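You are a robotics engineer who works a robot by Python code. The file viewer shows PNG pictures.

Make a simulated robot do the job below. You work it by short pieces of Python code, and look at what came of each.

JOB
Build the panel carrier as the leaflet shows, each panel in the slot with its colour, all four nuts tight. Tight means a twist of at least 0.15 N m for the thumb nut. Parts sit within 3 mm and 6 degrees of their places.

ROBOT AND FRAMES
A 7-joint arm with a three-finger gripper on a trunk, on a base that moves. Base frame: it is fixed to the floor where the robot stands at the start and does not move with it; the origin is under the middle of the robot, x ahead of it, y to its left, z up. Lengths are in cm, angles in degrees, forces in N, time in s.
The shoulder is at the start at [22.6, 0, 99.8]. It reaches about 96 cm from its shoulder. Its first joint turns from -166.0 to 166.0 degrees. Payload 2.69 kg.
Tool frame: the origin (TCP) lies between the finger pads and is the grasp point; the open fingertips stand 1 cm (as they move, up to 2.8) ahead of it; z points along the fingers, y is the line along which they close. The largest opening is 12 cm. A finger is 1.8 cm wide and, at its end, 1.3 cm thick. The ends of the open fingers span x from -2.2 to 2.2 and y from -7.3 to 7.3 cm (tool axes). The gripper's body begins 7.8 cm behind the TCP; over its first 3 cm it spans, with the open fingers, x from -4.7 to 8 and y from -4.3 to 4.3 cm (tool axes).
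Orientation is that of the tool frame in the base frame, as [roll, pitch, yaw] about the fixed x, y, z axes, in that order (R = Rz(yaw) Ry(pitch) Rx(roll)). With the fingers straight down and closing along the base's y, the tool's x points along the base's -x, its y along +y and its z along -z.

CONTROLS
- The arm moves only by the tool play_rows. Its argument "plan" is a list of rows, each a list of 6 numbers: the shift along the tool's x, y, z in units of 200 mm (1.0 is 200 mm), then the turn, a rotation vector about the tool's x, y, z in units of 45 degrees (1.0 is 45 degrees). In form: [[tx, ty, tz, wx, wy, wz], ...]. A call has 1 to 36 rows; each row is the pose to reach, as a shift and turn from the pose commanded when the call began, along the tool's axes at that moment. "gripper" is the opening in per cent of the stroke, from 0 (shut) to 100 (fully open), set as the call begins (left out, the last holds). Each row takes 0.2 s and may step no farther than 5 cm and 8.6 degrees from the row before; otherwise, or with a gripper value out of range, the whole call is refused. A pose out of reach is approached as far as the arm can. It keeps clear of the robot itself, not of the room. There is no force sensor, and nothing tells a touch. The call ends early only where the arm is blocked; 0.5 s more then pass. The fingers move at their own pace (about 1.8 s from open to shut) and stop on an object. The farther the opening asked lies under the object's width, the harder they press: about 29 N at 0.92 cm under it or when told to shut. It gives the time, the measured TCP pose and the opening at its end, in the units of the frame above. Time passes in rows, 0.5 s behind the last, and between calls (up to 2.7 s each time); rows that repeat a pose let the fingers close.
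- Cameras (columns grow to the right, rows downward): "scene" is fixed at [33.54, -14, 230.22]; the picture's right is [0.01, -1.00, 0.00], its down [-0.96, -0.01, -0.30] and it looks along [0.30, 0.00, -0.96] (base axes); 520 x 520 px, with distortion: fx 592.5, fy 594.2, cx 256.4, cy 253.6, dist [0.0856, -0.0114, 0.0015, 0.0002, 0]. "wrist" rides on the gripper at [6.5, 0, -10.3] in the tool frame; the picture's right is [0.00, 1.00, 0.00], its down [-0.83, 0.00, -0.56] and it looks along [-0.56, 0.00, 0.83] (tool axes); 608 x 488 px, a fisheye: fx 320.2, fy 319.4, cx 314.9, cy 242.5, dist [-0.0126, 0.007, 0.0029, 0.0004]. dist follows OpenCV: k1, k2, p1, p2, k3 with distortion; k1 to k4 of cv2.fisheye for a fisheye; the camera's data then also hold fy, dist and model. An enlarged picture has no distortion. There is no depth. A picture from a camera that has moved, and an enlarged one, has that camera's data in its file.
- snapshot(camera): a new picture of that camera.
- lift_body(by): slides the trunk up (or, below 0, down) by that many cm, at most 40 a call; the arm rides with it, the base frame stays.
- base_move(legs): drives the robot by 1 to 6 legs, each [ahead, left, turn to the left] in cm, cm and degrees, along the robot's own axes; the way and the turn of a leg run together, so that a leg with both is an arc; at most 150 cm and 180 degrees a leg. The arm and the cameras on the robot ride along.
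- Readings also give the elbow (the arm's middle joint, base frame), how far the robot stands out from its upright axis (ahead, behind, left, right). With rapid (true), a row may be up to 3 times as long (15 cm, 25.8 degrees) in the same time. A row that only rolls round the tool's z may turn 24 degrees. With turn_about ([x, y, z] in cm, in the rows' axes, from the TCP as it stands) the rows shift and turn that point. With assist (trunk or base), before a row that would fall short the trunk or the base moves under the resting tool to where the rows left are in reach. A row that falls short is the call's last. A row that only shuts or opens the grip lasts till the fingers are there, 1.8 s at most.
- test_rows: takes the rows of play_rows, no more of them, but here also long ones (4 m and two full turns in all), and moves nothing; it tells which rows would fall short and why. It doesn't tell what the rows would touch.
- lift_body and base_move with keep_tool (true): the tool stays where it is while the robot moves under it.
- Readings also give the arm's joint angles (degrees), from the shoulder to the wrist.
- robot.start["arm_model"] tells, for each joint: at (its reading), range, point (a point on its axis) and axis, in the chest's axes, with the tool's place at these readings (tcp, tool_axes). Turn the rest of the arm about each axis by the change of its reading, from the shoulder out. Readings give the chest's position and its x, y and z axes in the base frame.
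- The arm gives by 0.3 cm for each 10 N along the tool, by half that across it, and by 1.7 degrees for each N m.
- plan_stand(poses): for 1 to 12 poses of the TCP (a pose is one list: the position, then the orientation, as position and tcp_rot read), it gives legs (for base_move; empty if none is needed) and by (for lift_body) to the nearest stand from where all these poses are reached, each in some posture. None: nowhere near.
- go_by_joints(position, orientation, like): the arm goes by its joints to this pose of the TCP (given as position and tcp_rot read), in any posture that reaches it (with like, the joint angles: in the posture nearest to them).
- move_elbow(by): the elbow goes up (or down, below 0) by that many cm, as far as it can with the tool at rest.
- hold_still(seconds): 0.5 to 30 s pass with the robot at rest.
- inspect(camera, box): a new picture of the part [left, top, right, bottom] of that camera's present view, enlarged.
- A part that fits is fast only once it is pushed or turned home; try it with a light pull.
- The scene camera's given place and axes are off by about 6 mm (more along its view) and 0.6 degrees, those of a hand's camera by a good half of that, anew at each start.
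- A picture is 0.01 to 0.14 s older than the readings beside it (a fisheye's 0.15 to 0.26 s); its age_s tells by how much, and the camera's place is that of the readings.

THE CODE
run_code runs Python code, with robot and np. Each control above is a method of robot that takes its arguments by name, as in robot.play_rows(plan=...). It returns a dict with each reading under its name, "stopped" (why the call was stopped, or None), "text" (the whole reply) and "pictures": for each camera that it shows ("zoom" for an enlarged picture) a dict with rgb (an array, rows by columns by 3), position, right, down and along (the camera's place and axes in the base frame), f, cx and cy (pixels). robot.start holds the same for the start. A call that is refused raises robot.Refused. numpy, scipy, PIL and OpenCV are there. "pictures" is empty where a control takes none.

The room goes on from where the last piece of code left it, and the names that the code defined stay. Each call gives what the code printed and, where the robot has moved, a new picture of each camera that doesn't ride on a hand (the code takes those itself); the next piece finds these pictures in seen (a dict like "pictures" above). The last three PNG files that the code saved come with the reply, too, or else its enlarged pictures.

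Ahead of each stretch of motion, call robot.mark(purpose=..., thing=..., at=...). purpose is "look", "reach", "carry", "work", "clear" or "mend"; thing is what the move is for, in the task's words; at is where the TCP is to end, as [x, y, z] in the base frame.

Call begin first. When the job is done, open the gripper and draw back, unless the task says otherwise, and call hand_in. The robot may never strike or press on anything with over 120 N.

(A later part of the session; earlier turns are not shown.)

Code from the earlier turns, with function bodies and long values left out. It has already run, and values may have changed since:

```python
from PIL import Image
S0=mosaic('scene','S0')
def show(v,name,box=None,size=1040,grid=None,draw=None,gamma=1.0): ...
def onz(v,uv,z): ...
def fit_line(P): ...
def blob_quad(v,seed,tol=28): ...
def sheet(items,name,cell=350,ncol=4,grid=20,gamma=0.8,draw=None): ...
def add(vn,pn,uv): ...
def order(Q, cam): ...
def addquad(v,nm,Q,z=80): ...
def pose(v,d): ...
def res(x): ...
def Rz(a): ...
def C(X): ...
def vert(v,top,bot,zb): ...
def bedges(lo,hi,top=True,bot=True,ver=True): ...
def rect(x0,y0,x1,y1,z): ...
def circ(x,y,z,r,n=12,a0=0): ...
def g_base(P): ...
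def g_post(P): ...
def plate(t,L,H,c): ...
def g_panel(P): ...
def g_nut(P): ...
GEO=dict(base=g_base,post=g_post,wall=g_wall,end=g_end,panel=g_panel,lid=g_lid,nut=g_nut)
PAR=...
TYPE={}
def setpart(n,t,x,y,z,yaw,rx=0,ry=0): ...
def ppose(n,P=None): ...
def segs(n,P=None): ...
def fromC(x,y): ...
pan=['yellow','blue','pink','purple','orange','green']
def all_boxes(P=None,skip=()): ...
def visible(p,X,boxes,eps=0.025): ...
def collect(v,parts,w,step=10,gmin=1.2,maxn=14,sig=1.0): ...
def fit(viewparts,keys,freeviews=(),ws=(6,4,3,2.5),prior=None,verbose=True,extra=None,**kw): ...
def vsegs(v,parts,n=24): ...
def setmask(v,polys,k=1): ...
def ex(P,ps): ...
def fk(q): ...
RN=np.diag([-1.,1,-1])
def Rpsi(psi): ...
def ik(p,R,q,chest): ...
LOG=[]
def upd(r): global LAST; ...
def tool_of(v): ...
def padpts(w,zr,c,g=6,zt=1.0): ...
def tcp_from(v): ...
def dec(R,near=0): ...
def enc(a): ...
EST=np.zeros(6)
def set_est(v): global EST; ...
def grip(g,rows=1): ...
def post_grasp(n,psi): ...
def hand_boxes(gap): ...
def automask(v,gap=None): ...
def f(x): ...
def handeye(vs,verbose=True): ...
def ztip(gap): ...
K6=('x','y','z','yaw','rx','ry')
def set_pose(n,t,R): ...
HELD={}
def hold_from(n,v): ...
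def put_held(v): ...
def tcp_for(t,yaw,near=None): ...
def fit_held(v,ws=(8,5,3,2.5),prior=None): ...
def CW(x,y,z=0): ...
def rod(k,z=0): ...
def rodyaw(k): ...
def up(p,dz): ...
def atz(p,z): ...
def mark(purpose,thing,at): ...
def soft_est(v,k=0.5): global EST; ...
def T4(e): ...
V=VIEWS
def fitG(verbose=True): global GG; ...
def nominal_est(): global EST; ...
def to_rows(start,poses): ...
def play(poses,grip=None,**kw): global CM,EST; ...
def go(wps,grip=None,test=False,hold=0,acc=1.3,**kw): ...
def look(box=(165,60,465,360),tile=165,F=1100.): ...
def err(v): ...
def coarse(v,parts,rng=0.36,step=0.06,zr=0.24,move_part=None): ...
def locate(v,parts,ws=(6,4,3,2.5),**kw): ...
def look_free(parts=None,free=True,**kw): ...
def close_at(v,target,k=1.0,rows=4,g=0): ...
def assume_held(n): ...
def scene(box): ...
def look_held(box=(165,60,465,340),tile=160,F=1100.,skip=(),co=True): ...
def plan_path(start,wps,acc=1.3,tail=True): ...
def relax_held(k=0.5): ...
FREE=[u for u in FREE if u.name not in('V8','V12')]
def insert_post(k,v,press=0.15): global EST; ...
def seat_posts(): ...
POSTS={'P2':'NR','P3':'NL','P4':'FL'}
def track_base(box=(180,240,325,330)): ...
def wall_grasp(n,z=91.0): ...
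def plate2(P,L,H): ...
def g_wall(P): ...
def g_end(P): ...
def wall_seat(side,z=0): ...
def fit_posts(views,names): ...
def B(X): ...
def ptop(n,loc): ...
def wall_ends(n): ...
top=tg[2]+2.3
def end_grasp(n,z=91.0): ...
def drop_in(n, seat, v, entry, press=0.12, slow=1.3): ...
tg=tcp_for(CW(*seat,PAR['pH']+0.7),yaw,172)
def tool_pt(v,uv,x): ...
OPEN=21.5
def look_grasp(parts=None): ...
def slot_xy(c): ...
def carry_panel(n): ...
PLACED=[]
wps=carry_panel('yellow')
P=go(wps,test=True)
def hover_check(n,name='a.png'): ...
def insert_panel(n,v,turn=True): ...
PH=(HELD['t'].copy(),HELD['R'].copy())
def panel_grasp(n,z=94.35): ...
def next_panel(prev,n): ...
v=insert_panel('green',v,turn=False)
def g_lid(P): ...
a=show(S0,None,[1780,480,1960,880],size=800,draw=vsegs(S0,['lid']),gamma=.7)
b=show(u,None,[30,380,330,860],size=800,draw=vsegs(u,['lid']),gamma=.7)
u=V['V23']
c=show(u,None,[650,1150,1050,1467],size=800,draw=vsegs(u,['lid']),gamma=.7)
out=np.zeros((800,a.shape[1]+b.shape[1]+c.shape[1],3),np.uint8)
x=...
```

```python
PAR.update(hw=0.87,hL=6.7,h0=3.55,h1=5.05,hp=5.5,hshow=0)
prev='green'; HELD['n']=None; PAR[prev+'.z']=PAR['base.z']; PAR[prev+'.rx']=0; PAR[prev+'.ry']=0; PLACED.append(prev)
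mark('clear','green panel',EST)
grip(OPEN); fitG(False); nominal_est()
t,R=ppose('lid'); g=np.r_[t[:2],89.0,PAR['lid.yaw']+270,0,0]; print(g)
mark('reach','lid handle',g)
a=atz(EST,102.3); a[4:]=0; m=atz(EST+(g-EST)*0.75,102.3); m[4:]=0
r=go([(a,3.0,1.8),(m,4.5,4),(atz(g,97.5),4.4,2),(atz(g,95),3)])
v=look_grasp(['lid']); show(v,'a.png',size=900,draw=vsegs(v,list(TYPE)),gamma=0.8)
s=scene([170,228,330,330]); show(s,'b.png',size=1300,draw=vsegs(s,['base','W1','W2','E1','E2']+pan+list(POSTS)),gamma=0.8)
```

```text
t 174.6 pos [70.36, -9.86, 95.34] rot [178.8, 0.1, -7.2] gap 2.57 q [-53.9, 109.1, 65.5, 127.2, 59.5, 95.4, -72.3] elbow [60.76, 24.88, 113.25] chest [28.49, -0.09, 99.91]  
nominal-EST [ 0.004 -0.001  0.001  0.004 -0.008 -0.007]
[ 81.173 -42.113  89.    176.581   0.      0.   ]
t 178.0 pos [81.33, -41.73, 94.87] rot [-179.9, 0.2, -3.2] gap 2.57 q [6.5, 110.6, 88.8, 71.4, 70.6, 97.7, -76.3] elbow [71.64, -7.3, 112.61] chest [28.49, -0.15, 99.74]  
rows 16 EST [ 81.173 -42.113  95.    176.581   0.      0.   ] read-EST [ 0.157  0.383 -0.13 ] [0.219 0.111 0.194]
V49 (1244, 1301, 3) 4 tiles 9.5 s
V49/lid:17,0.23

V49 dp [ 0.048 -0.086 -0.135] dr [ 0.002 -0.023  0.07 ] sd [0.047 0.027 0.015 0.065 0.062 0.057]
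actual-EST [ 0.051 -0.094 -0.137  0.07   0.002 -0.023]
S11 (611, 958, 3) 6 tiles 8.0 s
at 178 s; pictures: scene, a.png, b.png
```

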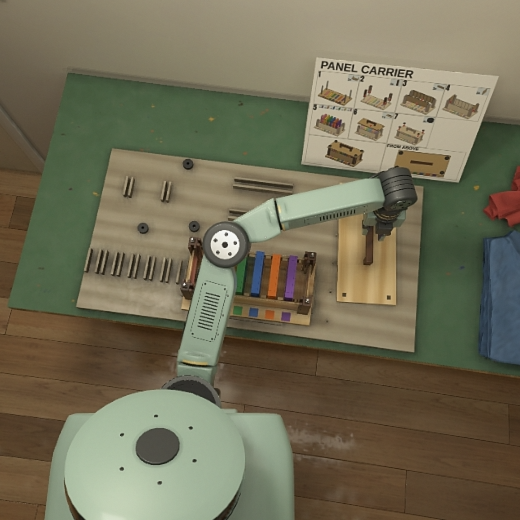

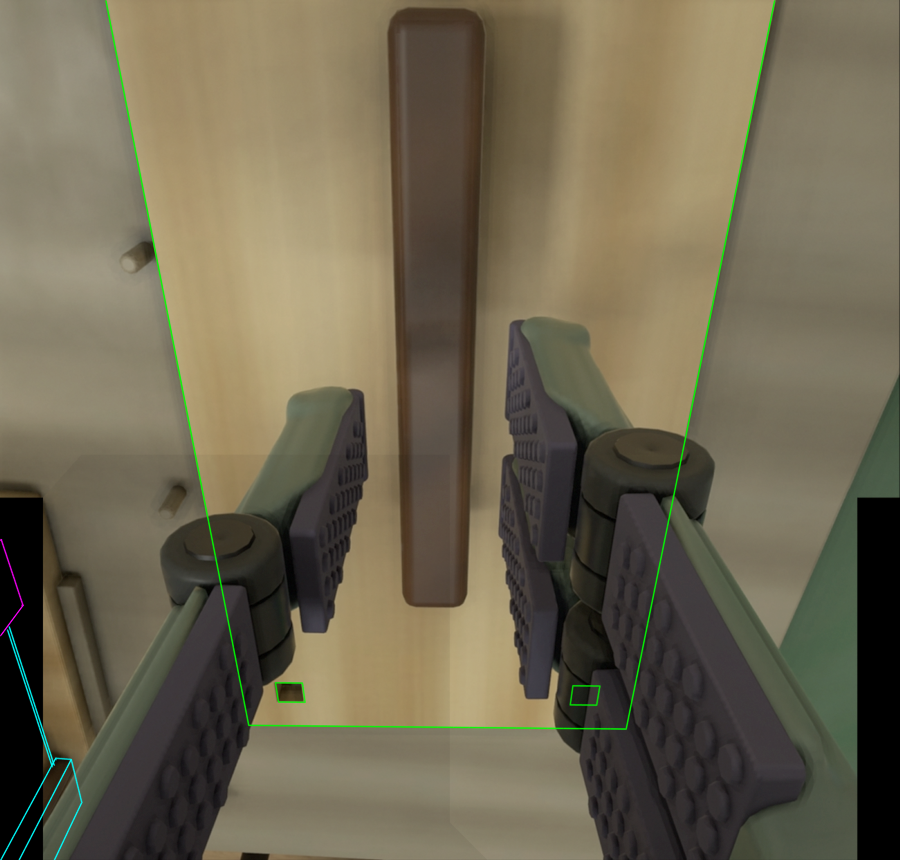

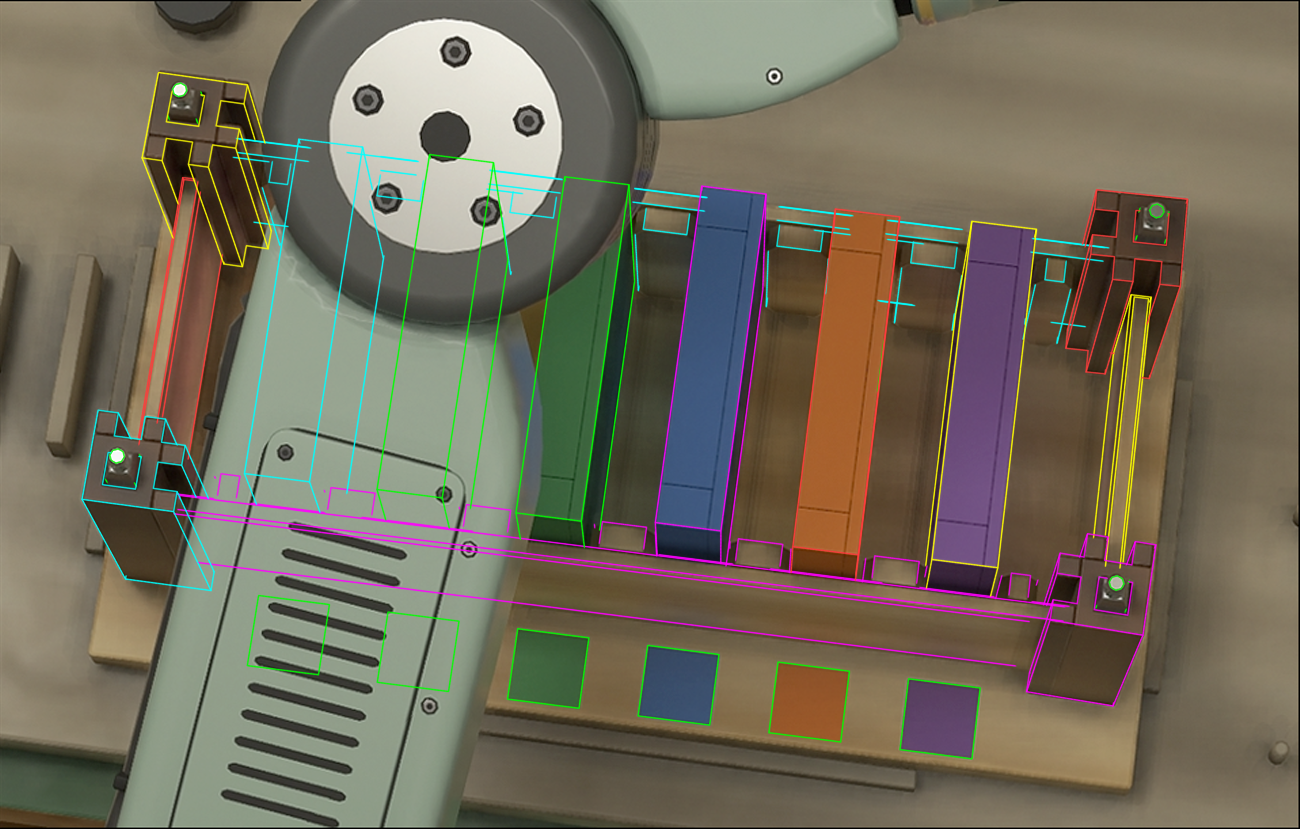

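```python
soft_est(v,0.7)
r=go([(g,2.2)])
r=grip(0); assert 1.4<r['finger_gap']<2.1
assume_held('lid'); fitG(False); nominal_est()
print(HELD['t'])
tg=tcp_for(CW(0,0,PAR['rt']+0.7),PAR['base.yaw']-180,82); print(tg)
top=tg[2]+1.3
a=atz(EST,top); a[3]-=6
wps=[(atz(EST,96),4.0,2),(a,4.2,3),(atz(tg,top),4.4,1.2),(tg,2)]
P=go(wps,test=True)
for p in P:
    R=enc(p[3:]); t=p[:3]+R@HELD['t']; Rl=R@HELD['R']; c=np.array([t+Rl@[sx*7.3,sy*16,0] for sx in(-1,1) for sy in(-1,1)]); print(p[:4].round(1),'bottom',round(t[2],1),'maxx',c[c[:,0].argmax(),:2].round(1),'minx',c[:,0].min().round(1),'maxyB',B(c)[:,1].max().round(1))
print('leaflet',onz(S0,np.array([(1466,235),(2320,340)]),82.6))
```

```text
actual-EST [ 0.051 -0.094 -0.137  0.07   0.002 -0.023]
t 179.7 pos [80.7, -41.9, 90.66] rot [179.5, 0.0, -3.3] gap 3.14 q [5.2, 106.5, 89.5, 75.9, 73.9, 94.1, -78.5] elbow [72.25, -6.89, 110.26] chest [28.36, 0.02, 99.9]  
rows 6 EST [ 81.173 -42.113  89.    176.581   0.      0.   ] read-EST [-0.473  0.213  1.66 ] [ 0.119 -0.499  0.029]
t 180.5 pos [80.81, -41.64, 89.76] rot [179.8, 0.0, -3.4] gap 3.13 q [5.0, 106.1, 90.0, 76.3, 74.2, 93.7, -78.6] elbow [72.75, -6.73, 109.85] chest [28.34, 0.07, 99.94]  
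Traceback (most recent call last):
  File "code76", line 4, in <module>
    r=grip(0); assert 1.4<r['finger_gap']<2.1
                      ^^^^^^^^^^^^^^^^^^^^^^^
AssertionError
at 181 s; pictures: scene
```

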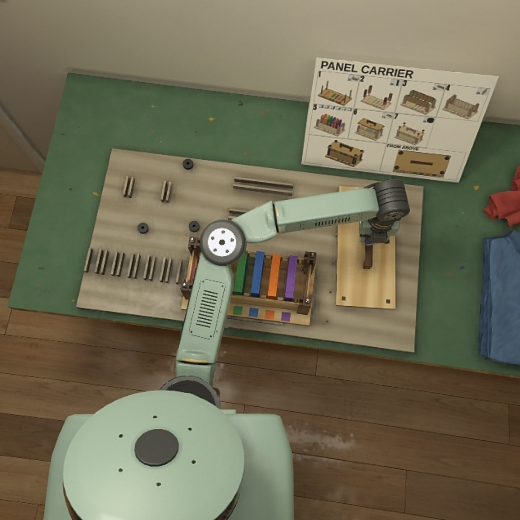

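```python
v=look(); EST_keep=EST.copy()
show(v,'a.png',size=1100,gamma=0.7)
s=scene([325,175,425,315]); show(s,'b.png',size=1100,draw=vsegs(s,['lid']),gamma=0.8)
print(LOG[-2]); print(LOG[-1])
```

```text
V50 (1244, 1301, 3) 4 tiles 9.9 s
S12 (835, 597, 3) 4 tiles 5.8 s
{'stopped': None, 'time': 179.7, 'position': [80.7, -41.9, 90.66], 'tcp_rot': [179.5, 0.0, -3.3], 'finger_gap': 3.14, 'joint angles': [5.2, 106.5, 89.5, 75.9, 73.9, 94.1, -78.5], 'elbow': [72.25, -6.89, 110.26], "joints allow a turn about the tool's z of": [250.0, -100.0], 'trunk travel left (down, up)': [-57.5, 3.8], 'robot x, y, heading': [16.15, 0.07, -0.0], 'stands out': [73.7, 30.6, 30.6, 46.0], 'chest position': [28.36, 0.02, 99.9], 'chest axes': [[1.0, -0.0019, 0.0021], [0.0019, 1.0, -0.0012], [-0.0021, 0.0012, 1.0]]}
{'stopped': None, 'time': 180.5, 'position': [80.81, -41.64, 89.76], 'tcp_rot': [179.8, 0.0, -3.4], 'finger_gap': 3.13, 'joint angles': [5.0, 106.1, 90.0, 76.3, 74.2, 93.7, -78.6], 'elbow': [72.75, -6.73, 109.85], "joints allow a turn about the tool's z of": [250.0, -100.0], 'trunk travel left (down, up)': [-57.5, 3.8], 'robot x, y, heading': [16.15, 0.07, -0.0], 'stands out': [73.8, 30.6, 30.6, 45.9], 'chest position': [28.34, 0.07, 99.94], 'chest axes': [[1.0, -0.002, 0.0014], [0.002, 1.0, -0.0008], [-0.0014, 0.0008, 1.0]]}
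at 181 s; pictures: a.png, b.png
```

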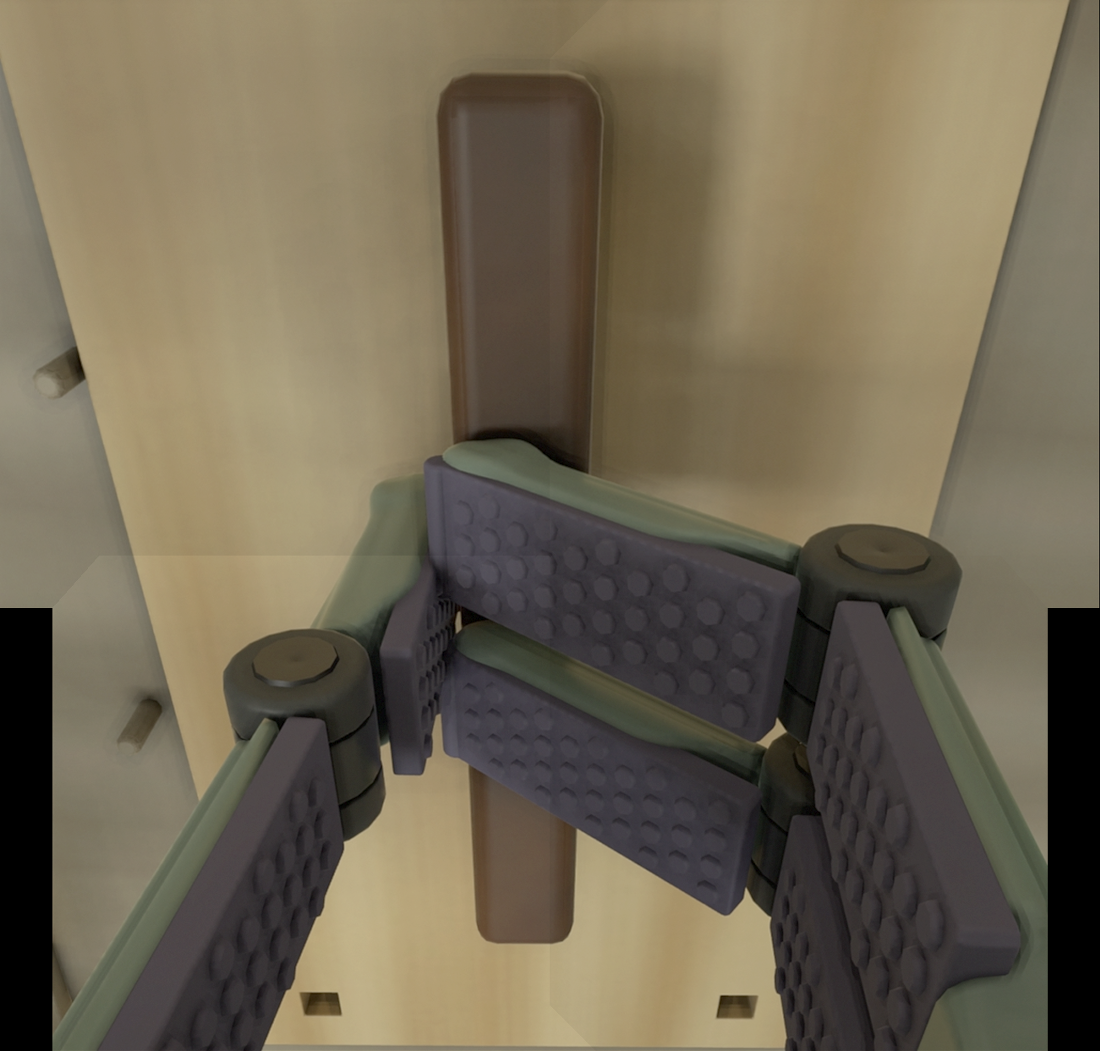

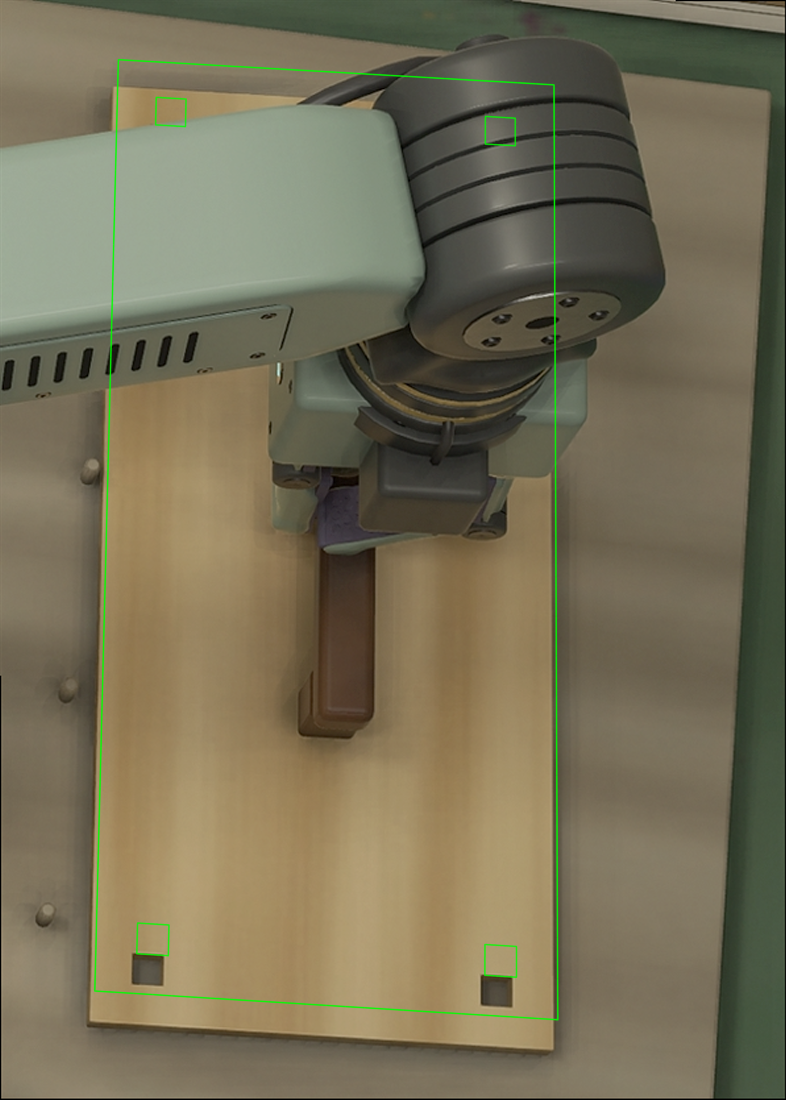

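```python
mark('mend','lid handle',atz(EST,94))
r=go([(atz(EST,94.0),1.6)],grip=46)
v=look(); 
s=scene([325,175,425,315])
setmask(s,[[(0,150),(300,95),(430,35),(620,30),(670,280),(600,350),(590,560),(270,560),(265,375),(0,410)]],835/1100)
PAR['lid.x']-=1.0; PAR['lid.y']+=0.2
coarse(s,['lid'],rng=1.0,step=0.05,zr=0.0,move_part='lid')
fit([(s,['lid'])],['lid.x','lid.y','lid.yaw'],[],ws=(8,5,3,2.5))
show(s,'b.png',size=900,draw=vsegs(s,['lid']),gamma=0.8); show(v,'a.png',size=1000,draw=vsegs(v,['lid']),gamma=0.7)
```

```text
t 182.0 pos [81.07, -41.89, 93.99] rot [179.8, 0.0, -3.4] gap 5.5 q [5.8, 109.3, 88.0, 73.2, 72.0, 97.2, -77.2] elbow [72.07, -6.99, 112.29] chest [28.38, -0.07, 99.9]  
rows 6 EST [ 81.173 -42.113  94.    176.581   0.      0.   ] read-EST [-0.103  0.223 -0.01 ] [ 0.019 -0.2    0.012]
V51 (1244, 1301, 3) 4 tiles 10.5 s
S13 (835, 597, 3) 4 tiles 4.5 s
coarse [ 0.  1. -0.] 3.48 at0 1.14 34
Traceback (most recent call last):
  File "code78", line 8, in <module>
    coarse(s,['lid'],rng=1.0,step=0.05,zr=0.0,move_part='lid')
    ~~~~~~^^^^^^^^^^^^^^^^^^^^^^^^^^^^^^^^^^^^^^^^^^^^^^^^^^^^
  File "code31", line 19, in coarse
    for k,x in zip('xyz',-d): PAR[move_part+'.'+k]+=x
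                              ^^^^^^^^^^^^^^^^^^^^^^^
TypeError: unsupported operand type(s) for +: 'NoneType' and 'float'
at 182 s; pictures: scene, 695_zoom.png, 696_zoom.png, 697_zoom.png
```

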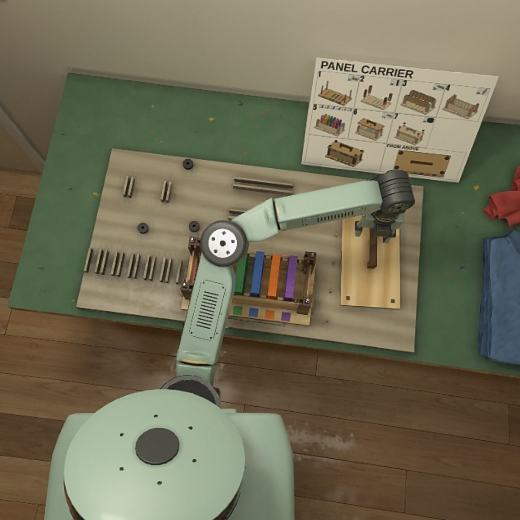

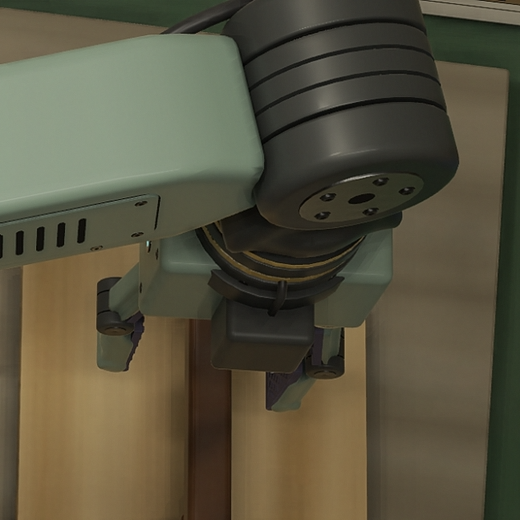

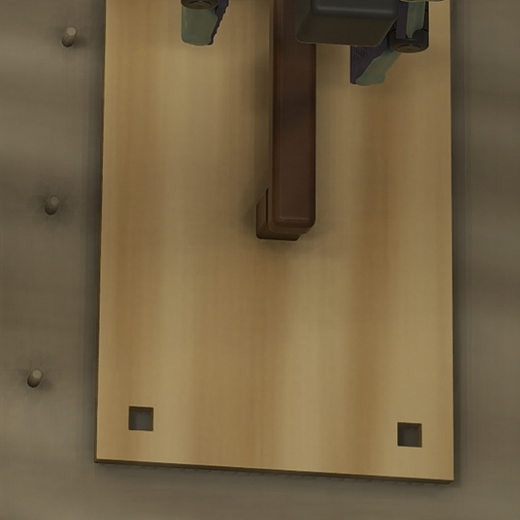

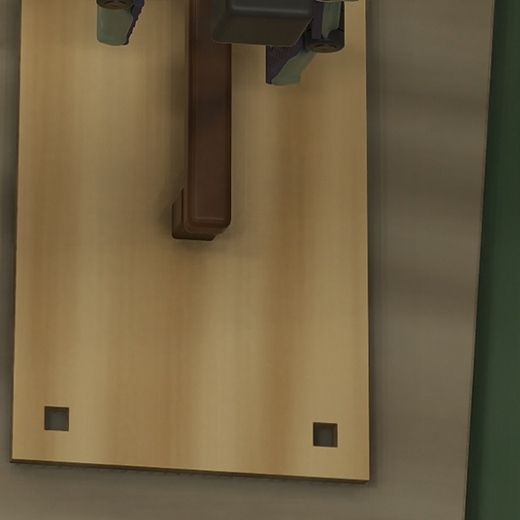

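```python
PAR['lid.z']=PAR['zk']; print(PAR['lid.x'],PAR['lid.y'])
coarse(s,['lid'],rng=0.5,step=0.04,zr=0.0,move_part='lid')
fit([(s,['lid'])],['lid.x','lid.y','lid.yaw'],[],ws=(8,5,3,2.5))
fit([(v,['lid'])],[],[v],ws=(12,8,4,3,2.5),prior={v.name:(0.15,0.1)}); err(v)
PAR['hshow']=1
show(s,'b.png',size=900,draw=vsegs(s,['lid']),gamma=0.8); show(v,'a.png',size=1000,draw=vsegs(v,['lid']),gamma=0.7); PAR['hshow']=0
```

```text
80.17296971861589 -42.91328356811959
coarse [-0.18  0.06 -0.  ] 3.56 at0 3.42 34
S13/lid:48,0.06
lid.x=80.267(-0.086,s0.006) lid.y=-43.019(-0.045,s0.010) lid.yaw=-93.305(+0.114,s0.049)
V51/lid:39,0.12

V51 dp [-0.037  0.054  0.005] dr [-0.066 -0.046  0.04 ] sd [0.035 0.021 0.014 0.049 0.052 0.027]
actual-EST [-0.029  0.037 -0.001  0.04  -0.066 -0.046]
at 182 s; pictures: b.png, a.png
```

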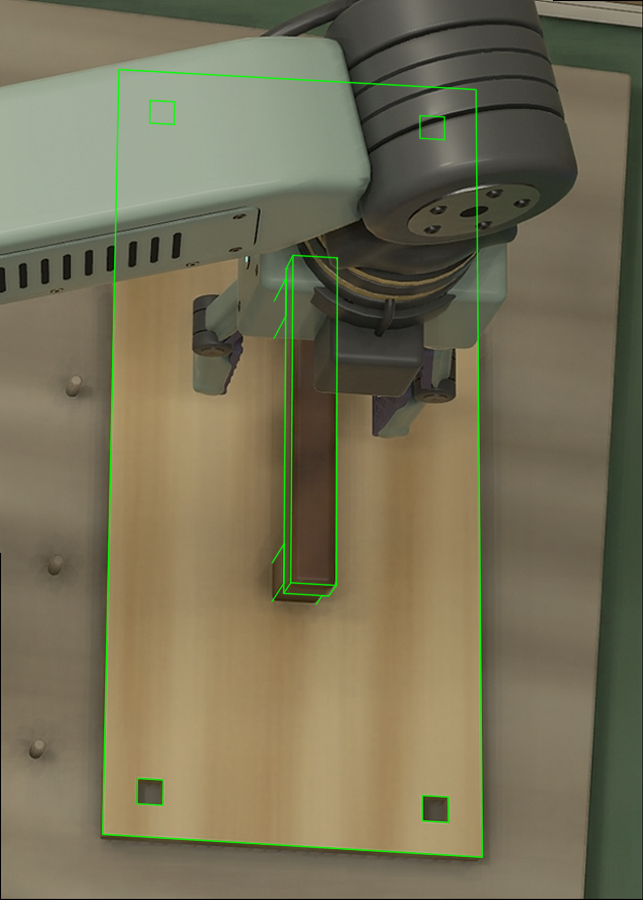

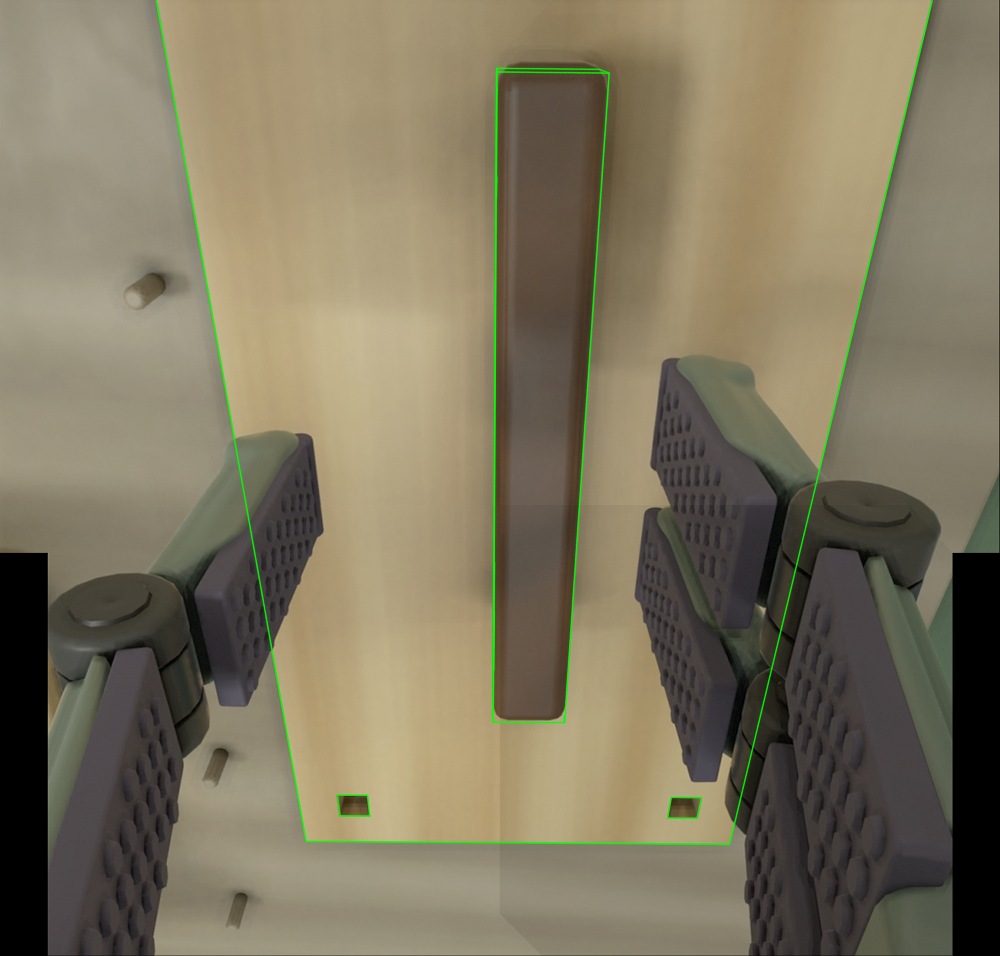

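```python
t,R=ppose('lid'); g=np.r_[t[:2],89.0,PAR['lid.yaw']+270,0,0]; print(g)
mark('reach','lid handle',g)
r=go([(atz(g,92.6),1.5,0.6),(g,1.5)])
print(r['position'])
assert abs(r['position'][2]-89)<0.4
r=grip(0); assert 1.4<r['finger_gap']<2.1
assume_held('lid'); print(HELD['t'])
v=look_held(box=(135,40,495,370),tile=160); 
show(v,'a.png',size=1000,draw=vsegs(v,['lid']),gamma=0.7)
```

```text
[ 80.267 -43.019  89.    176.695   0.      0.   ]
t 183.5 pos [80.33, -42.41, 89.01] rot [179.8, 0.0, -3.4] gap 5.5 q [5.9, 106.0, 90.6, 76.8, 74.3, 93.0, -79.8] elbow [72.56, -6.98, 109.76] chest [28.39, -0.07, 99.9]  
rows 7 EST [ 80.267 -43.019  89.    176.695   0.      0.   ] read-EST [0.063 0.609 0.01 ] [-0.095 -0.2    0.012]
[80.33, -42.41, 89.01]
t 184.7 pos [80.21, -42.58, 89.14] rot [179.8, 0.0, -3.4] gap 1.76 q [6.0, 106.0, 90.6, 76.6, 74.3, 93.0, -79.7] elbow [72.61, -7.41, 109.8] chest [28.38, -0.08, 99.9]  
[0.    0.    5.024]
V52 (1478, 1693, 3) 9 tiles 16.1 s
code31:16: RuntimeWarning: Mean of empty slice.
  gsc=np.linalg.norm(gx[uy,ux]*N[None,:,0,None]+gy[uy,ux]*N[None,:,1,None],axis=-1); sc=np.minimum(gsc,4).mean(1); d=D[sc.argmax()]
numpy/_core/_methods.py:136: RuntimeWarning: invalid value encountered in divide
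  ret = um.true_divide(
coarse [-0.36 -0.36 -0.24] nan at0 nan 0


V52 dp [0. 0. 0.] dr [0. 0. 0.] sd [0.21 0.21 0.21 0.07 0.07 0.07]
coarse [ 0.12 -0.08  0.16] 4.0 at0 2.75 9
V52/lid:15,0.05
lid.x=79.857(+0.070,s0.053) lid.y=-43.301(-0.003,s0.015) lid.z=83.603(+0.027,s0.008) lid.yaw=-93.292(+0.012,s0.053) lid.rx=0.122(+0.122,s0.298) lid.ry=0.102(+0.102,s0.105)
in-hand change [-0.055 -0.074  0.133] [ 0.116 -0.109 -0.012]
in hand [-0.055 -0.074  5.157] [90.012 -0.116 -0.109]
actual-EST [-0.36 -0.36 -0.24  0.    0.    0.  ]
at 185 s; pictures: scene, a.png
```

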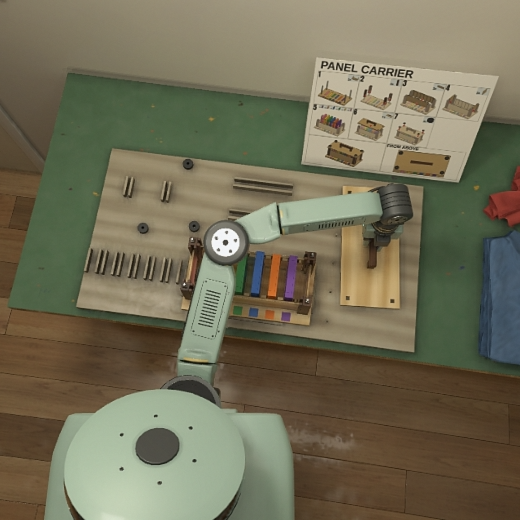

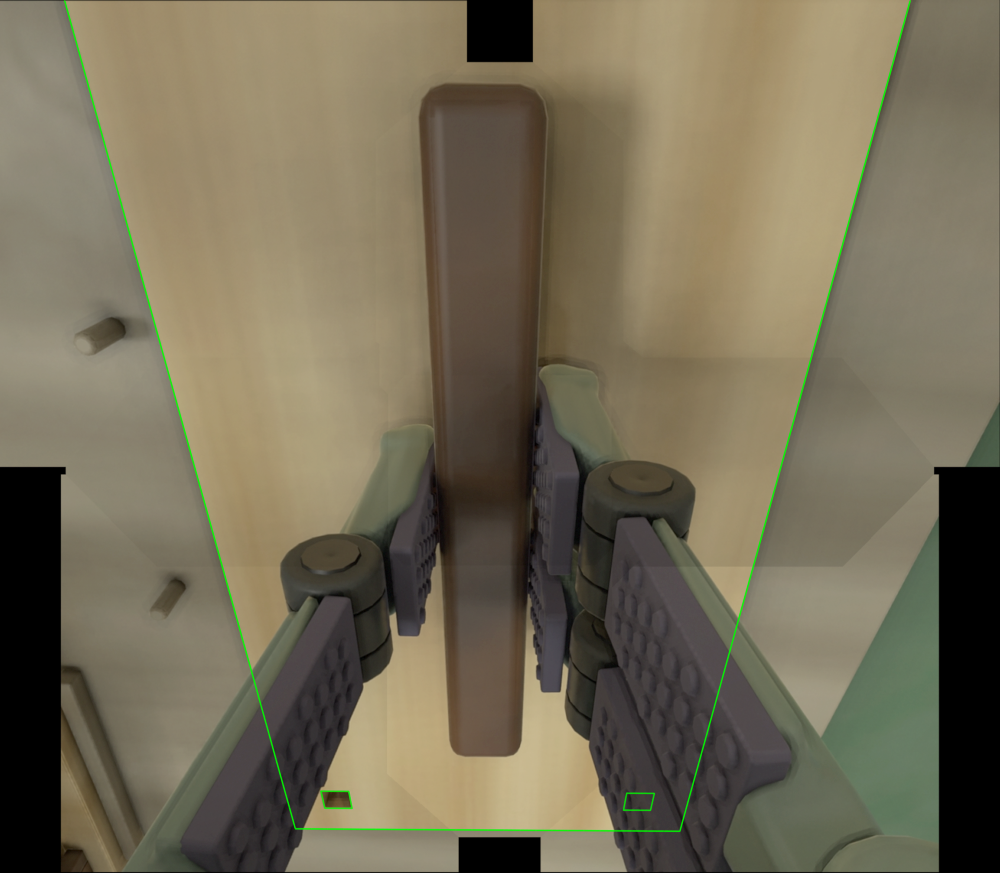

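```python
fitG(False); nominal_est()
HELD['R']=RN@enc(np.array([90.,0,0]))@RN
tg=tcp_for(CW(0,0,PAR['rt']+0.7),PAR['base.yaw']-180,82); print(tg)
top=tg[2]+1.5
a=atz(EST,top); a[3]-=6; a[:2]+=(tg-EST)[:2]*0.04
wps=[(atz(EST,96),4.0,2),(a,4.2,3),(atz(tg,top),4.2,1.2),(tg,2)]
P=go(wps,test=True)
for p in P:
    R=enc(p[3:]); t=p[:3]+R@HELD['t']; Rl=R@HELD['R']; c=np.array([t+Rl@[sx*7.3,sy*16,0] for sx in(-1,1) for sy in(-1,1)]); print(p[:4].round(1),'bottom',round(t[2],1),'maxx',c[c[:,0].argmax(),:2].round(1),'minx',c[:,0].min().round(1),'maxyB',B(c)[:,1].max().round(1))
print('leaflet',onz(S0,np.array([(1466,235),(2320,340)]),82.6))
```

```text
nominal-EST [-0.038  0.066  0.137 -0.049 -0.001  0.016]
[ 70.276 -12.104 103.298  82.797   0.      0.   ]
21 rows every row is in reach
[ 80.2 -43.   90.  176.6] bottom 84.9 maxx [ 96.6 -36.5] minx 63.8 maxyB -21.0
[ 80.2 -43.   92.2 176.6] bottom 87.0 maxx [ 96.6 -36.5] minx 63.8 maxyB -21.0
[ 80.2 -42.9  95.7 176.4] bottom 90.5 maxx [ 96.6 -36.5] minx 63.7 maxyB -21.0
[ 80.1 -42.4  99.8 174.1] bottom 94.6 maxx [ 96.7 -36.7] minx 63.3 maxyB -21.2
[ 79.9 -41.8 103.1 171.5] bottom 97.9 maxx [ 96.7 -36.9] minx 62.9 maxyB -20.6
[ 79.4 -40.4 104.7 166.9] bottom 99.6 maxx [ 96.6 -36.9] minx 62.1 maxyB -18.0
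[ 78.7 -38.1 104.8 160. ] bottom 99.6 maxx [ 96.2 -36.7] minx 61.1 maxyB -14.0
[ 77.8 -35.6 104.8 152.4] bottom 99.6 maxx [ 95.4 -36.4] minx 60.3 maxyB -9.9
[ 77.  -33.  104.8 144.8] bottom 99.6 maxx [ 94.3 -36.2] minx 59.7 maxyB -5.9
[ 76.2 -30.4 104.8 137.2] bottom 99.6 maxx [ 92.9 -35.9] minx 59.5 maxyB -2.2
[ 75.4 -27.9 104.8 129.6] bottom 99.6 maxx [ 91.2 -35.5] minx 59.6 maxyB 1.3
[ 74.5 -25.3 104.8 122. ] bottom 99.6 maxx [ 89.2 -34.9] minx 59.9 maxyB 4.5
[ 73.7 -22.8 104.8 114.4] bottom 99.6 maxx [ 87.  -34.2] minx 60.5 maxyB 7.4
[ 72.9 -20.2 104.8 106.8] bottom 99.6 maxx [ 84.5 -33.3] minx 61.3 maxyB 9.9
[ 72.1 -17.6 104.8  99.2] bottom 99.6 maxx [ 81.9 -32.2] minx 62.4 maxyB 12.2
[ 71.3 -15.1 104.8  91.8] bottom 99.6 maxx [ 79.1 -30.8] minx 63.5 maxyB 14.1
[ 70.7 -13.3 104.8  86.4] bottom 99.6 maxx [79.   2.3] minx 62.4 maxyB 15.3
[ 70.3 -12.3 104.4  83.3] bottom 99.3 maxx [79.5  2.8] minx 61.3 maxyB 15.9
[ 70.3 -12.1 103.7  82.8] bottom 98.5 maxx [79.6  2.9] minx 61.1 maxyB 16.0
[ 70.3 -12.1 103.4  82.8] bottom 98.2 maxx [79.6  2.9] minx 61.1 maxyB 16.0
[ 70.3 -12.1 103.3  82.8] bottom 98.1 maxx [79.6  2.9] minx 61.1 maxyB 16.0
leaflet [[103.947 -25.824  82.6  ]
 [ 98.88  -64.2    82.6  ]]
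at 185 s; pictures: scene
```

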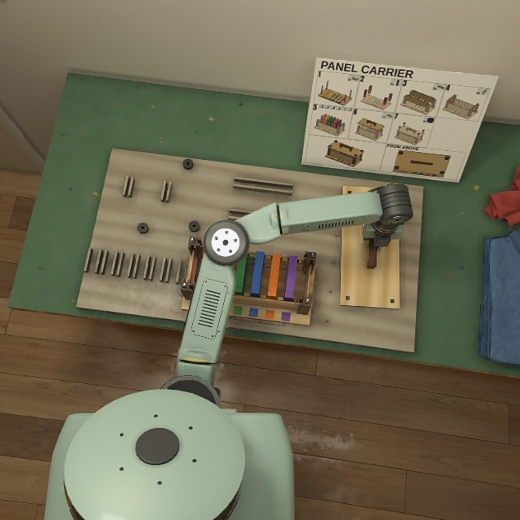

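```python
mark('carry','lid onto the four rods',up(tg,-2.35))
r=go(wps)
v=look(box=(135,30,495,370),tile=160); put_held(v)
s=scene([170,228,330,330])
show(v,'a.png',size=1100,draw=vsegs(v,list(TYPE)),gamma=0.8); show(s,'b.png',size=1300,draw=vsegs(s,['base','lid']),gamma=0.8)
```

```text
t 189.0 pos [70.33, -11.85, 103.26] rot [179.9, 0.3, -97.0] gap 1.76 q [-44.1, 108.6, 55.7, 117.5, 55.9, 109.3, 11.9] elbow [64.43, 21.08, 113.01] chest [28.48, -0.0, 99.92]  
rows 21 EST [ 70.276 -12.104 103.298  82.797   0.      0.   ] read-EST [ 0.054  0.254 -0.038] [0.203 0.31  0.063]
V53 (1544, 1742, 3) 9 tiles 15.3 s
S14 (611, 958, 3) 6 tiles 7.4 s
at 189 s; pictures: scene, a.png, b.png
```

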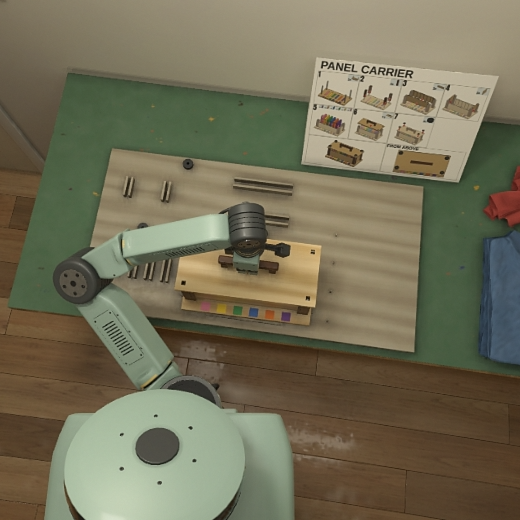

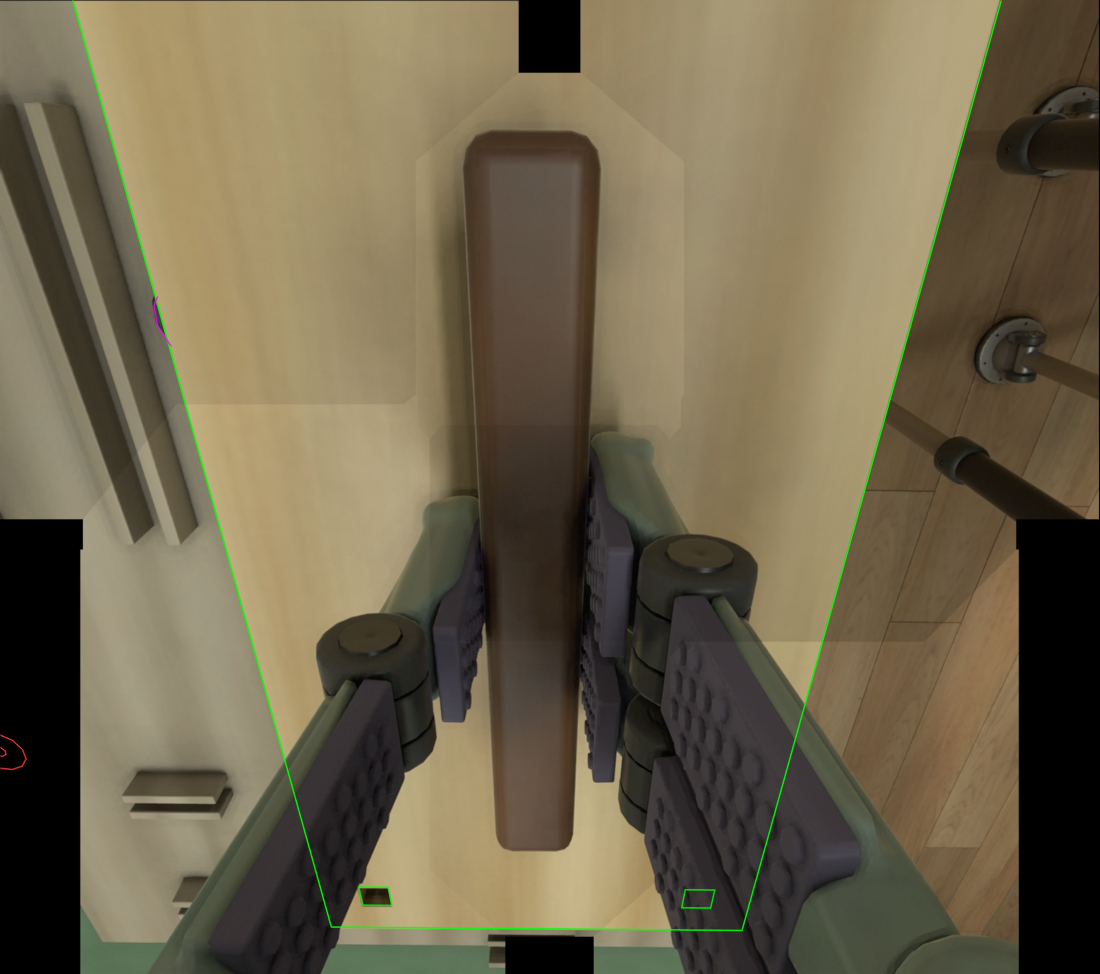

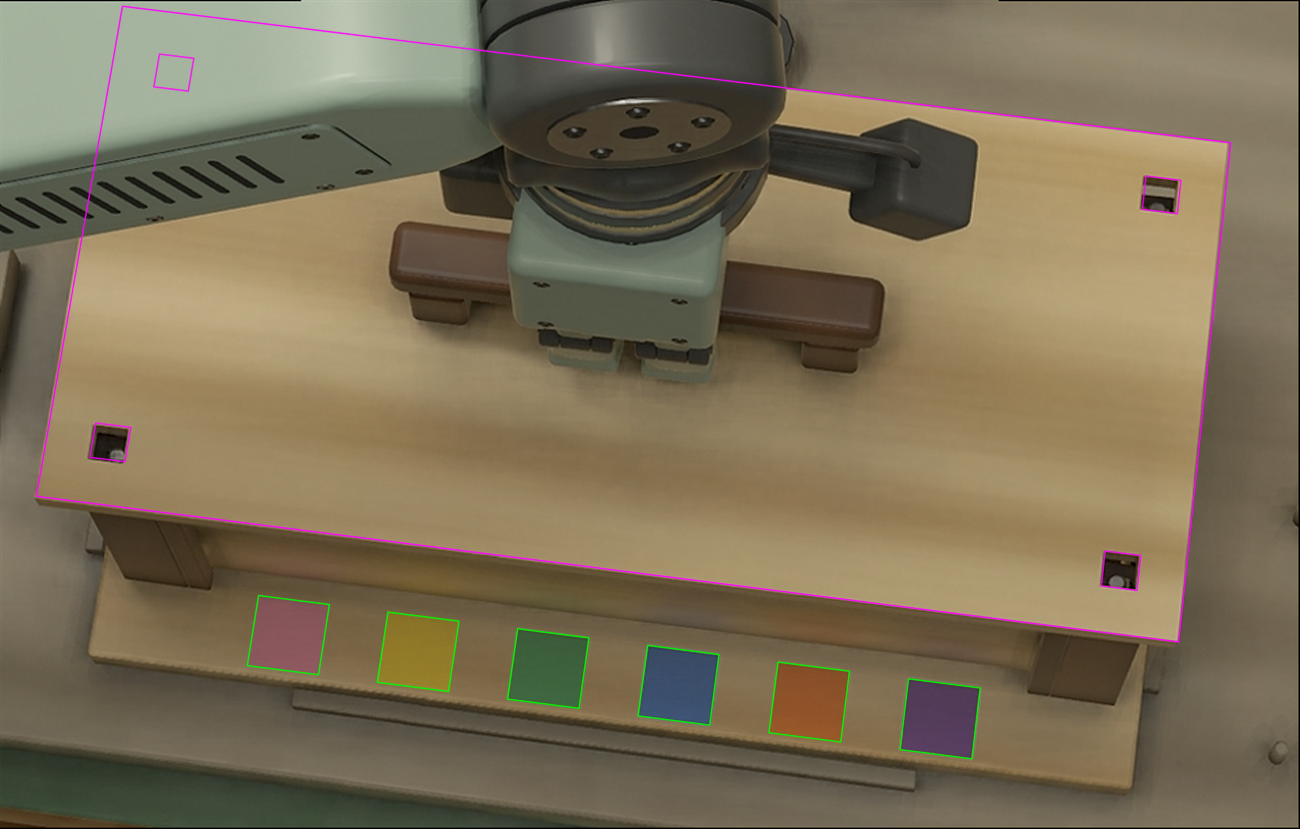

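```python
setmask(s,[[(0,0),(800,0),(800,100),(990,110),(990,250),(890,380),(380,340),(380,200),(0,260)]],958/1300)
fit([(s,['base'])],['base.x','base.y','base.yaw'],[],ws=(3,2.5))
fit([(v,['lid'])],['lid.'+k for k in K6],[],ws=(7,4,3,2.5),prior=dict(x=.3,y=.3,z=.3,yaw=2,rx=1,ry=1),maxn=80); hold_from('lid',v)
fit([(s,['lid'])],['lid.'+k for k in K6],[],ws=(4,3,2.5),prior=dict(x=.3,y=.3,z=.1,yaw=2,rx=.25,ry=.25),maxn=40)
def lid_holes():
    t,R=ppose('lid'); H=B([t+R@[sx*PAR['rx'],sy*PAR['ry'],0] for sx in(-1,1) for sy in(-1,1)]); return np.c_[H[:,:2]-np.sign(H[:,:2])*[PAR['rx'],PAR['ry']],H[:,2]-PAR['rt'],np.sign(H[:,:2])]
print(lid_holes()); print(B(ppose('lid')[0]),PAR['lid.yaw']+180-PAR['base.yaw'])
```

```text
S14/base:120,0.17
base.x=70.352(-0.005,s0.004) base.y=-12.065(-0.006,s0.006) base.yaw=-7.233(-0.030,s0.034)
V53/lid:83,0.07
lid.x=70.355(-0.001,s0.007) lid.y=-12.052(+0.007,s0.025) lid.z=98.138(-0.002,s0.004) lid.yaw=-187.177(+0.026,s0.023) lid.rx=0.076(+0.076,s0.048) lid.ry=-0.213(-0.213,s0.108)
in-hand change [-0.007  0.002  0.002] [ 0.202 -0.102 -0.026]
in hand [-0.061 -0.072  5.16 ] [90.026 -0.202 -0.102]
S14/lid:131,0.12
lid.x=70.328(-0.027,s0.009) lid.y=-11.999(+0.053,s0.004) lid.z=98.155(+0.017,s0.027) lid.yaw=-187.039(+0.138,s0.035) lid.rx=0.269(+0.193,s0.133) lid.ry=-0.054(+0.159,s0.119)
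[[-0.08   0.08   0.784  1.     1.   ]
 [ 0.017  0.081  0.648  1.    -1.   ]
 [-0.08   0.043  0.78  -1.     1.   ]
 [ 0.017  0.043  0.644 -1.    -1.   ]]
[-0.032  0.062 12.765] 0.1941262414148781
at 189 s; pictures: none, as the robot has not moved
```

```python
RB=ppose('base')[1]; a=EST.copy(); a[:3]+=RB@np.array([0.03,-0.055,-0.35]); b=atz(a,EST[2]-(12.765-PAR['pH'])-0.15)
r=go([(a,0.35,0.15),(b,0.4)])
v=look(box=(135,30,495,370),tile=160); put_held(v)
s=scene([170,228,330,330])
setmask(s,[[(0,0),(800,0),(800,100),(990,110),(990,270),(890,400),(380,360),(380,220),(0,280)]],958/1300)
fit([(s,['base'])],['base.x','base.y','base.yaw'],[],ws=(3,2.5))
fit([(v,['lid'])],['lid.'+k for k in K6],[],ws=(7,4,3,2.5),prior=dict(x=.3,y=.3,z=.3,yaw=2,rx=1,ry=1),maxn=80); hold_from('lid',v)
fit([(s,['lid'])],['lid.'+k for k in K6],[],ws=(5,3,2.5),prior=dict(x=.3,y=.3,z=.3,yaw=2,rx=.25,ry=.25),maxn=40)
print(lid_holes()); print(B(ppose('lid')[0]))
show(s,'b.png',size=1300,draw=vsegs(s,['base','lid']),gamma=0.8); show(v,'a.png',[400,1100,1300,1544],size=1100,draw=vsegs(v,['lid','base']),gamma=0.8)
```

```text
t 190.8 pos [70.35, -11.86, 101.01] rot [-180.0, -0.1, -97.2] gap 1.76 q [-46.8, 109.8, 59.0, 120.3, 56.3, 104.1, 13.7] elbow [63.35, 21.78, 113.53] chest [28.54, -0.14, 99.85]  
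rows 8 EST [ 70.299 -12.162 100.784  82.797   0.      0.   ] read-EST [0.051 0.302 0.226] [ 0.003 -0.099  0.013]
V54 (1544, 1742, 3) 9 tiles 20.2 s
S15 (611, 958, 3) 6 tiles 9.0 s
S15/base:144,0.17
base.x=70.354(+0.003,s0.004) base.y=-12.061(+0.003,s0.005) base.yaw=-7.211(+0.022,s0.024)
V54/lid:82,0.08
lid.x=70.380(+0.002,s0.007) lid.y=-12.097(+0.014,s0.025) lid.z=95.626(+0.002,s0.004) lid.yaw=-187.241(-0.064,s0.023) lid.rx=0.241(+0.165,s0.048) lid.ry=-0.081(+0.131,s0.115)
in-hand change [-0.014  0.    -0.002] [-0.151 -0.147  0.064]
in hand [-0.075 -0.072  5.158] [89.962 -0.051 -0.249]
S15/lid:126,0.10
lid.x=70.401(+0.022,s0.010) lid.y=-12.120(-0.023,s0.004) lid.z=95.720(+0.094,s0.031) lid.yaw=-187.166(+0.075,s0.034) lid.rx=0.201(-0.040,s0.134) lid.ry=-0.080(+0.001,s0.131)
[[ 0.043 -0.048 -1.663  1.     1.   ]
 [ 0.065 -0.048 -1.767  1.    -1.   ]
 [ 0.043 -0.057 -1.673 -1.     1.   ]
 [ 0.065 -0.056 -1.777 -1.    -1.   ]]
[ 0.054 -0.052 10.33 ]
at 191 s; pictures: scene, b.png, a.png
```

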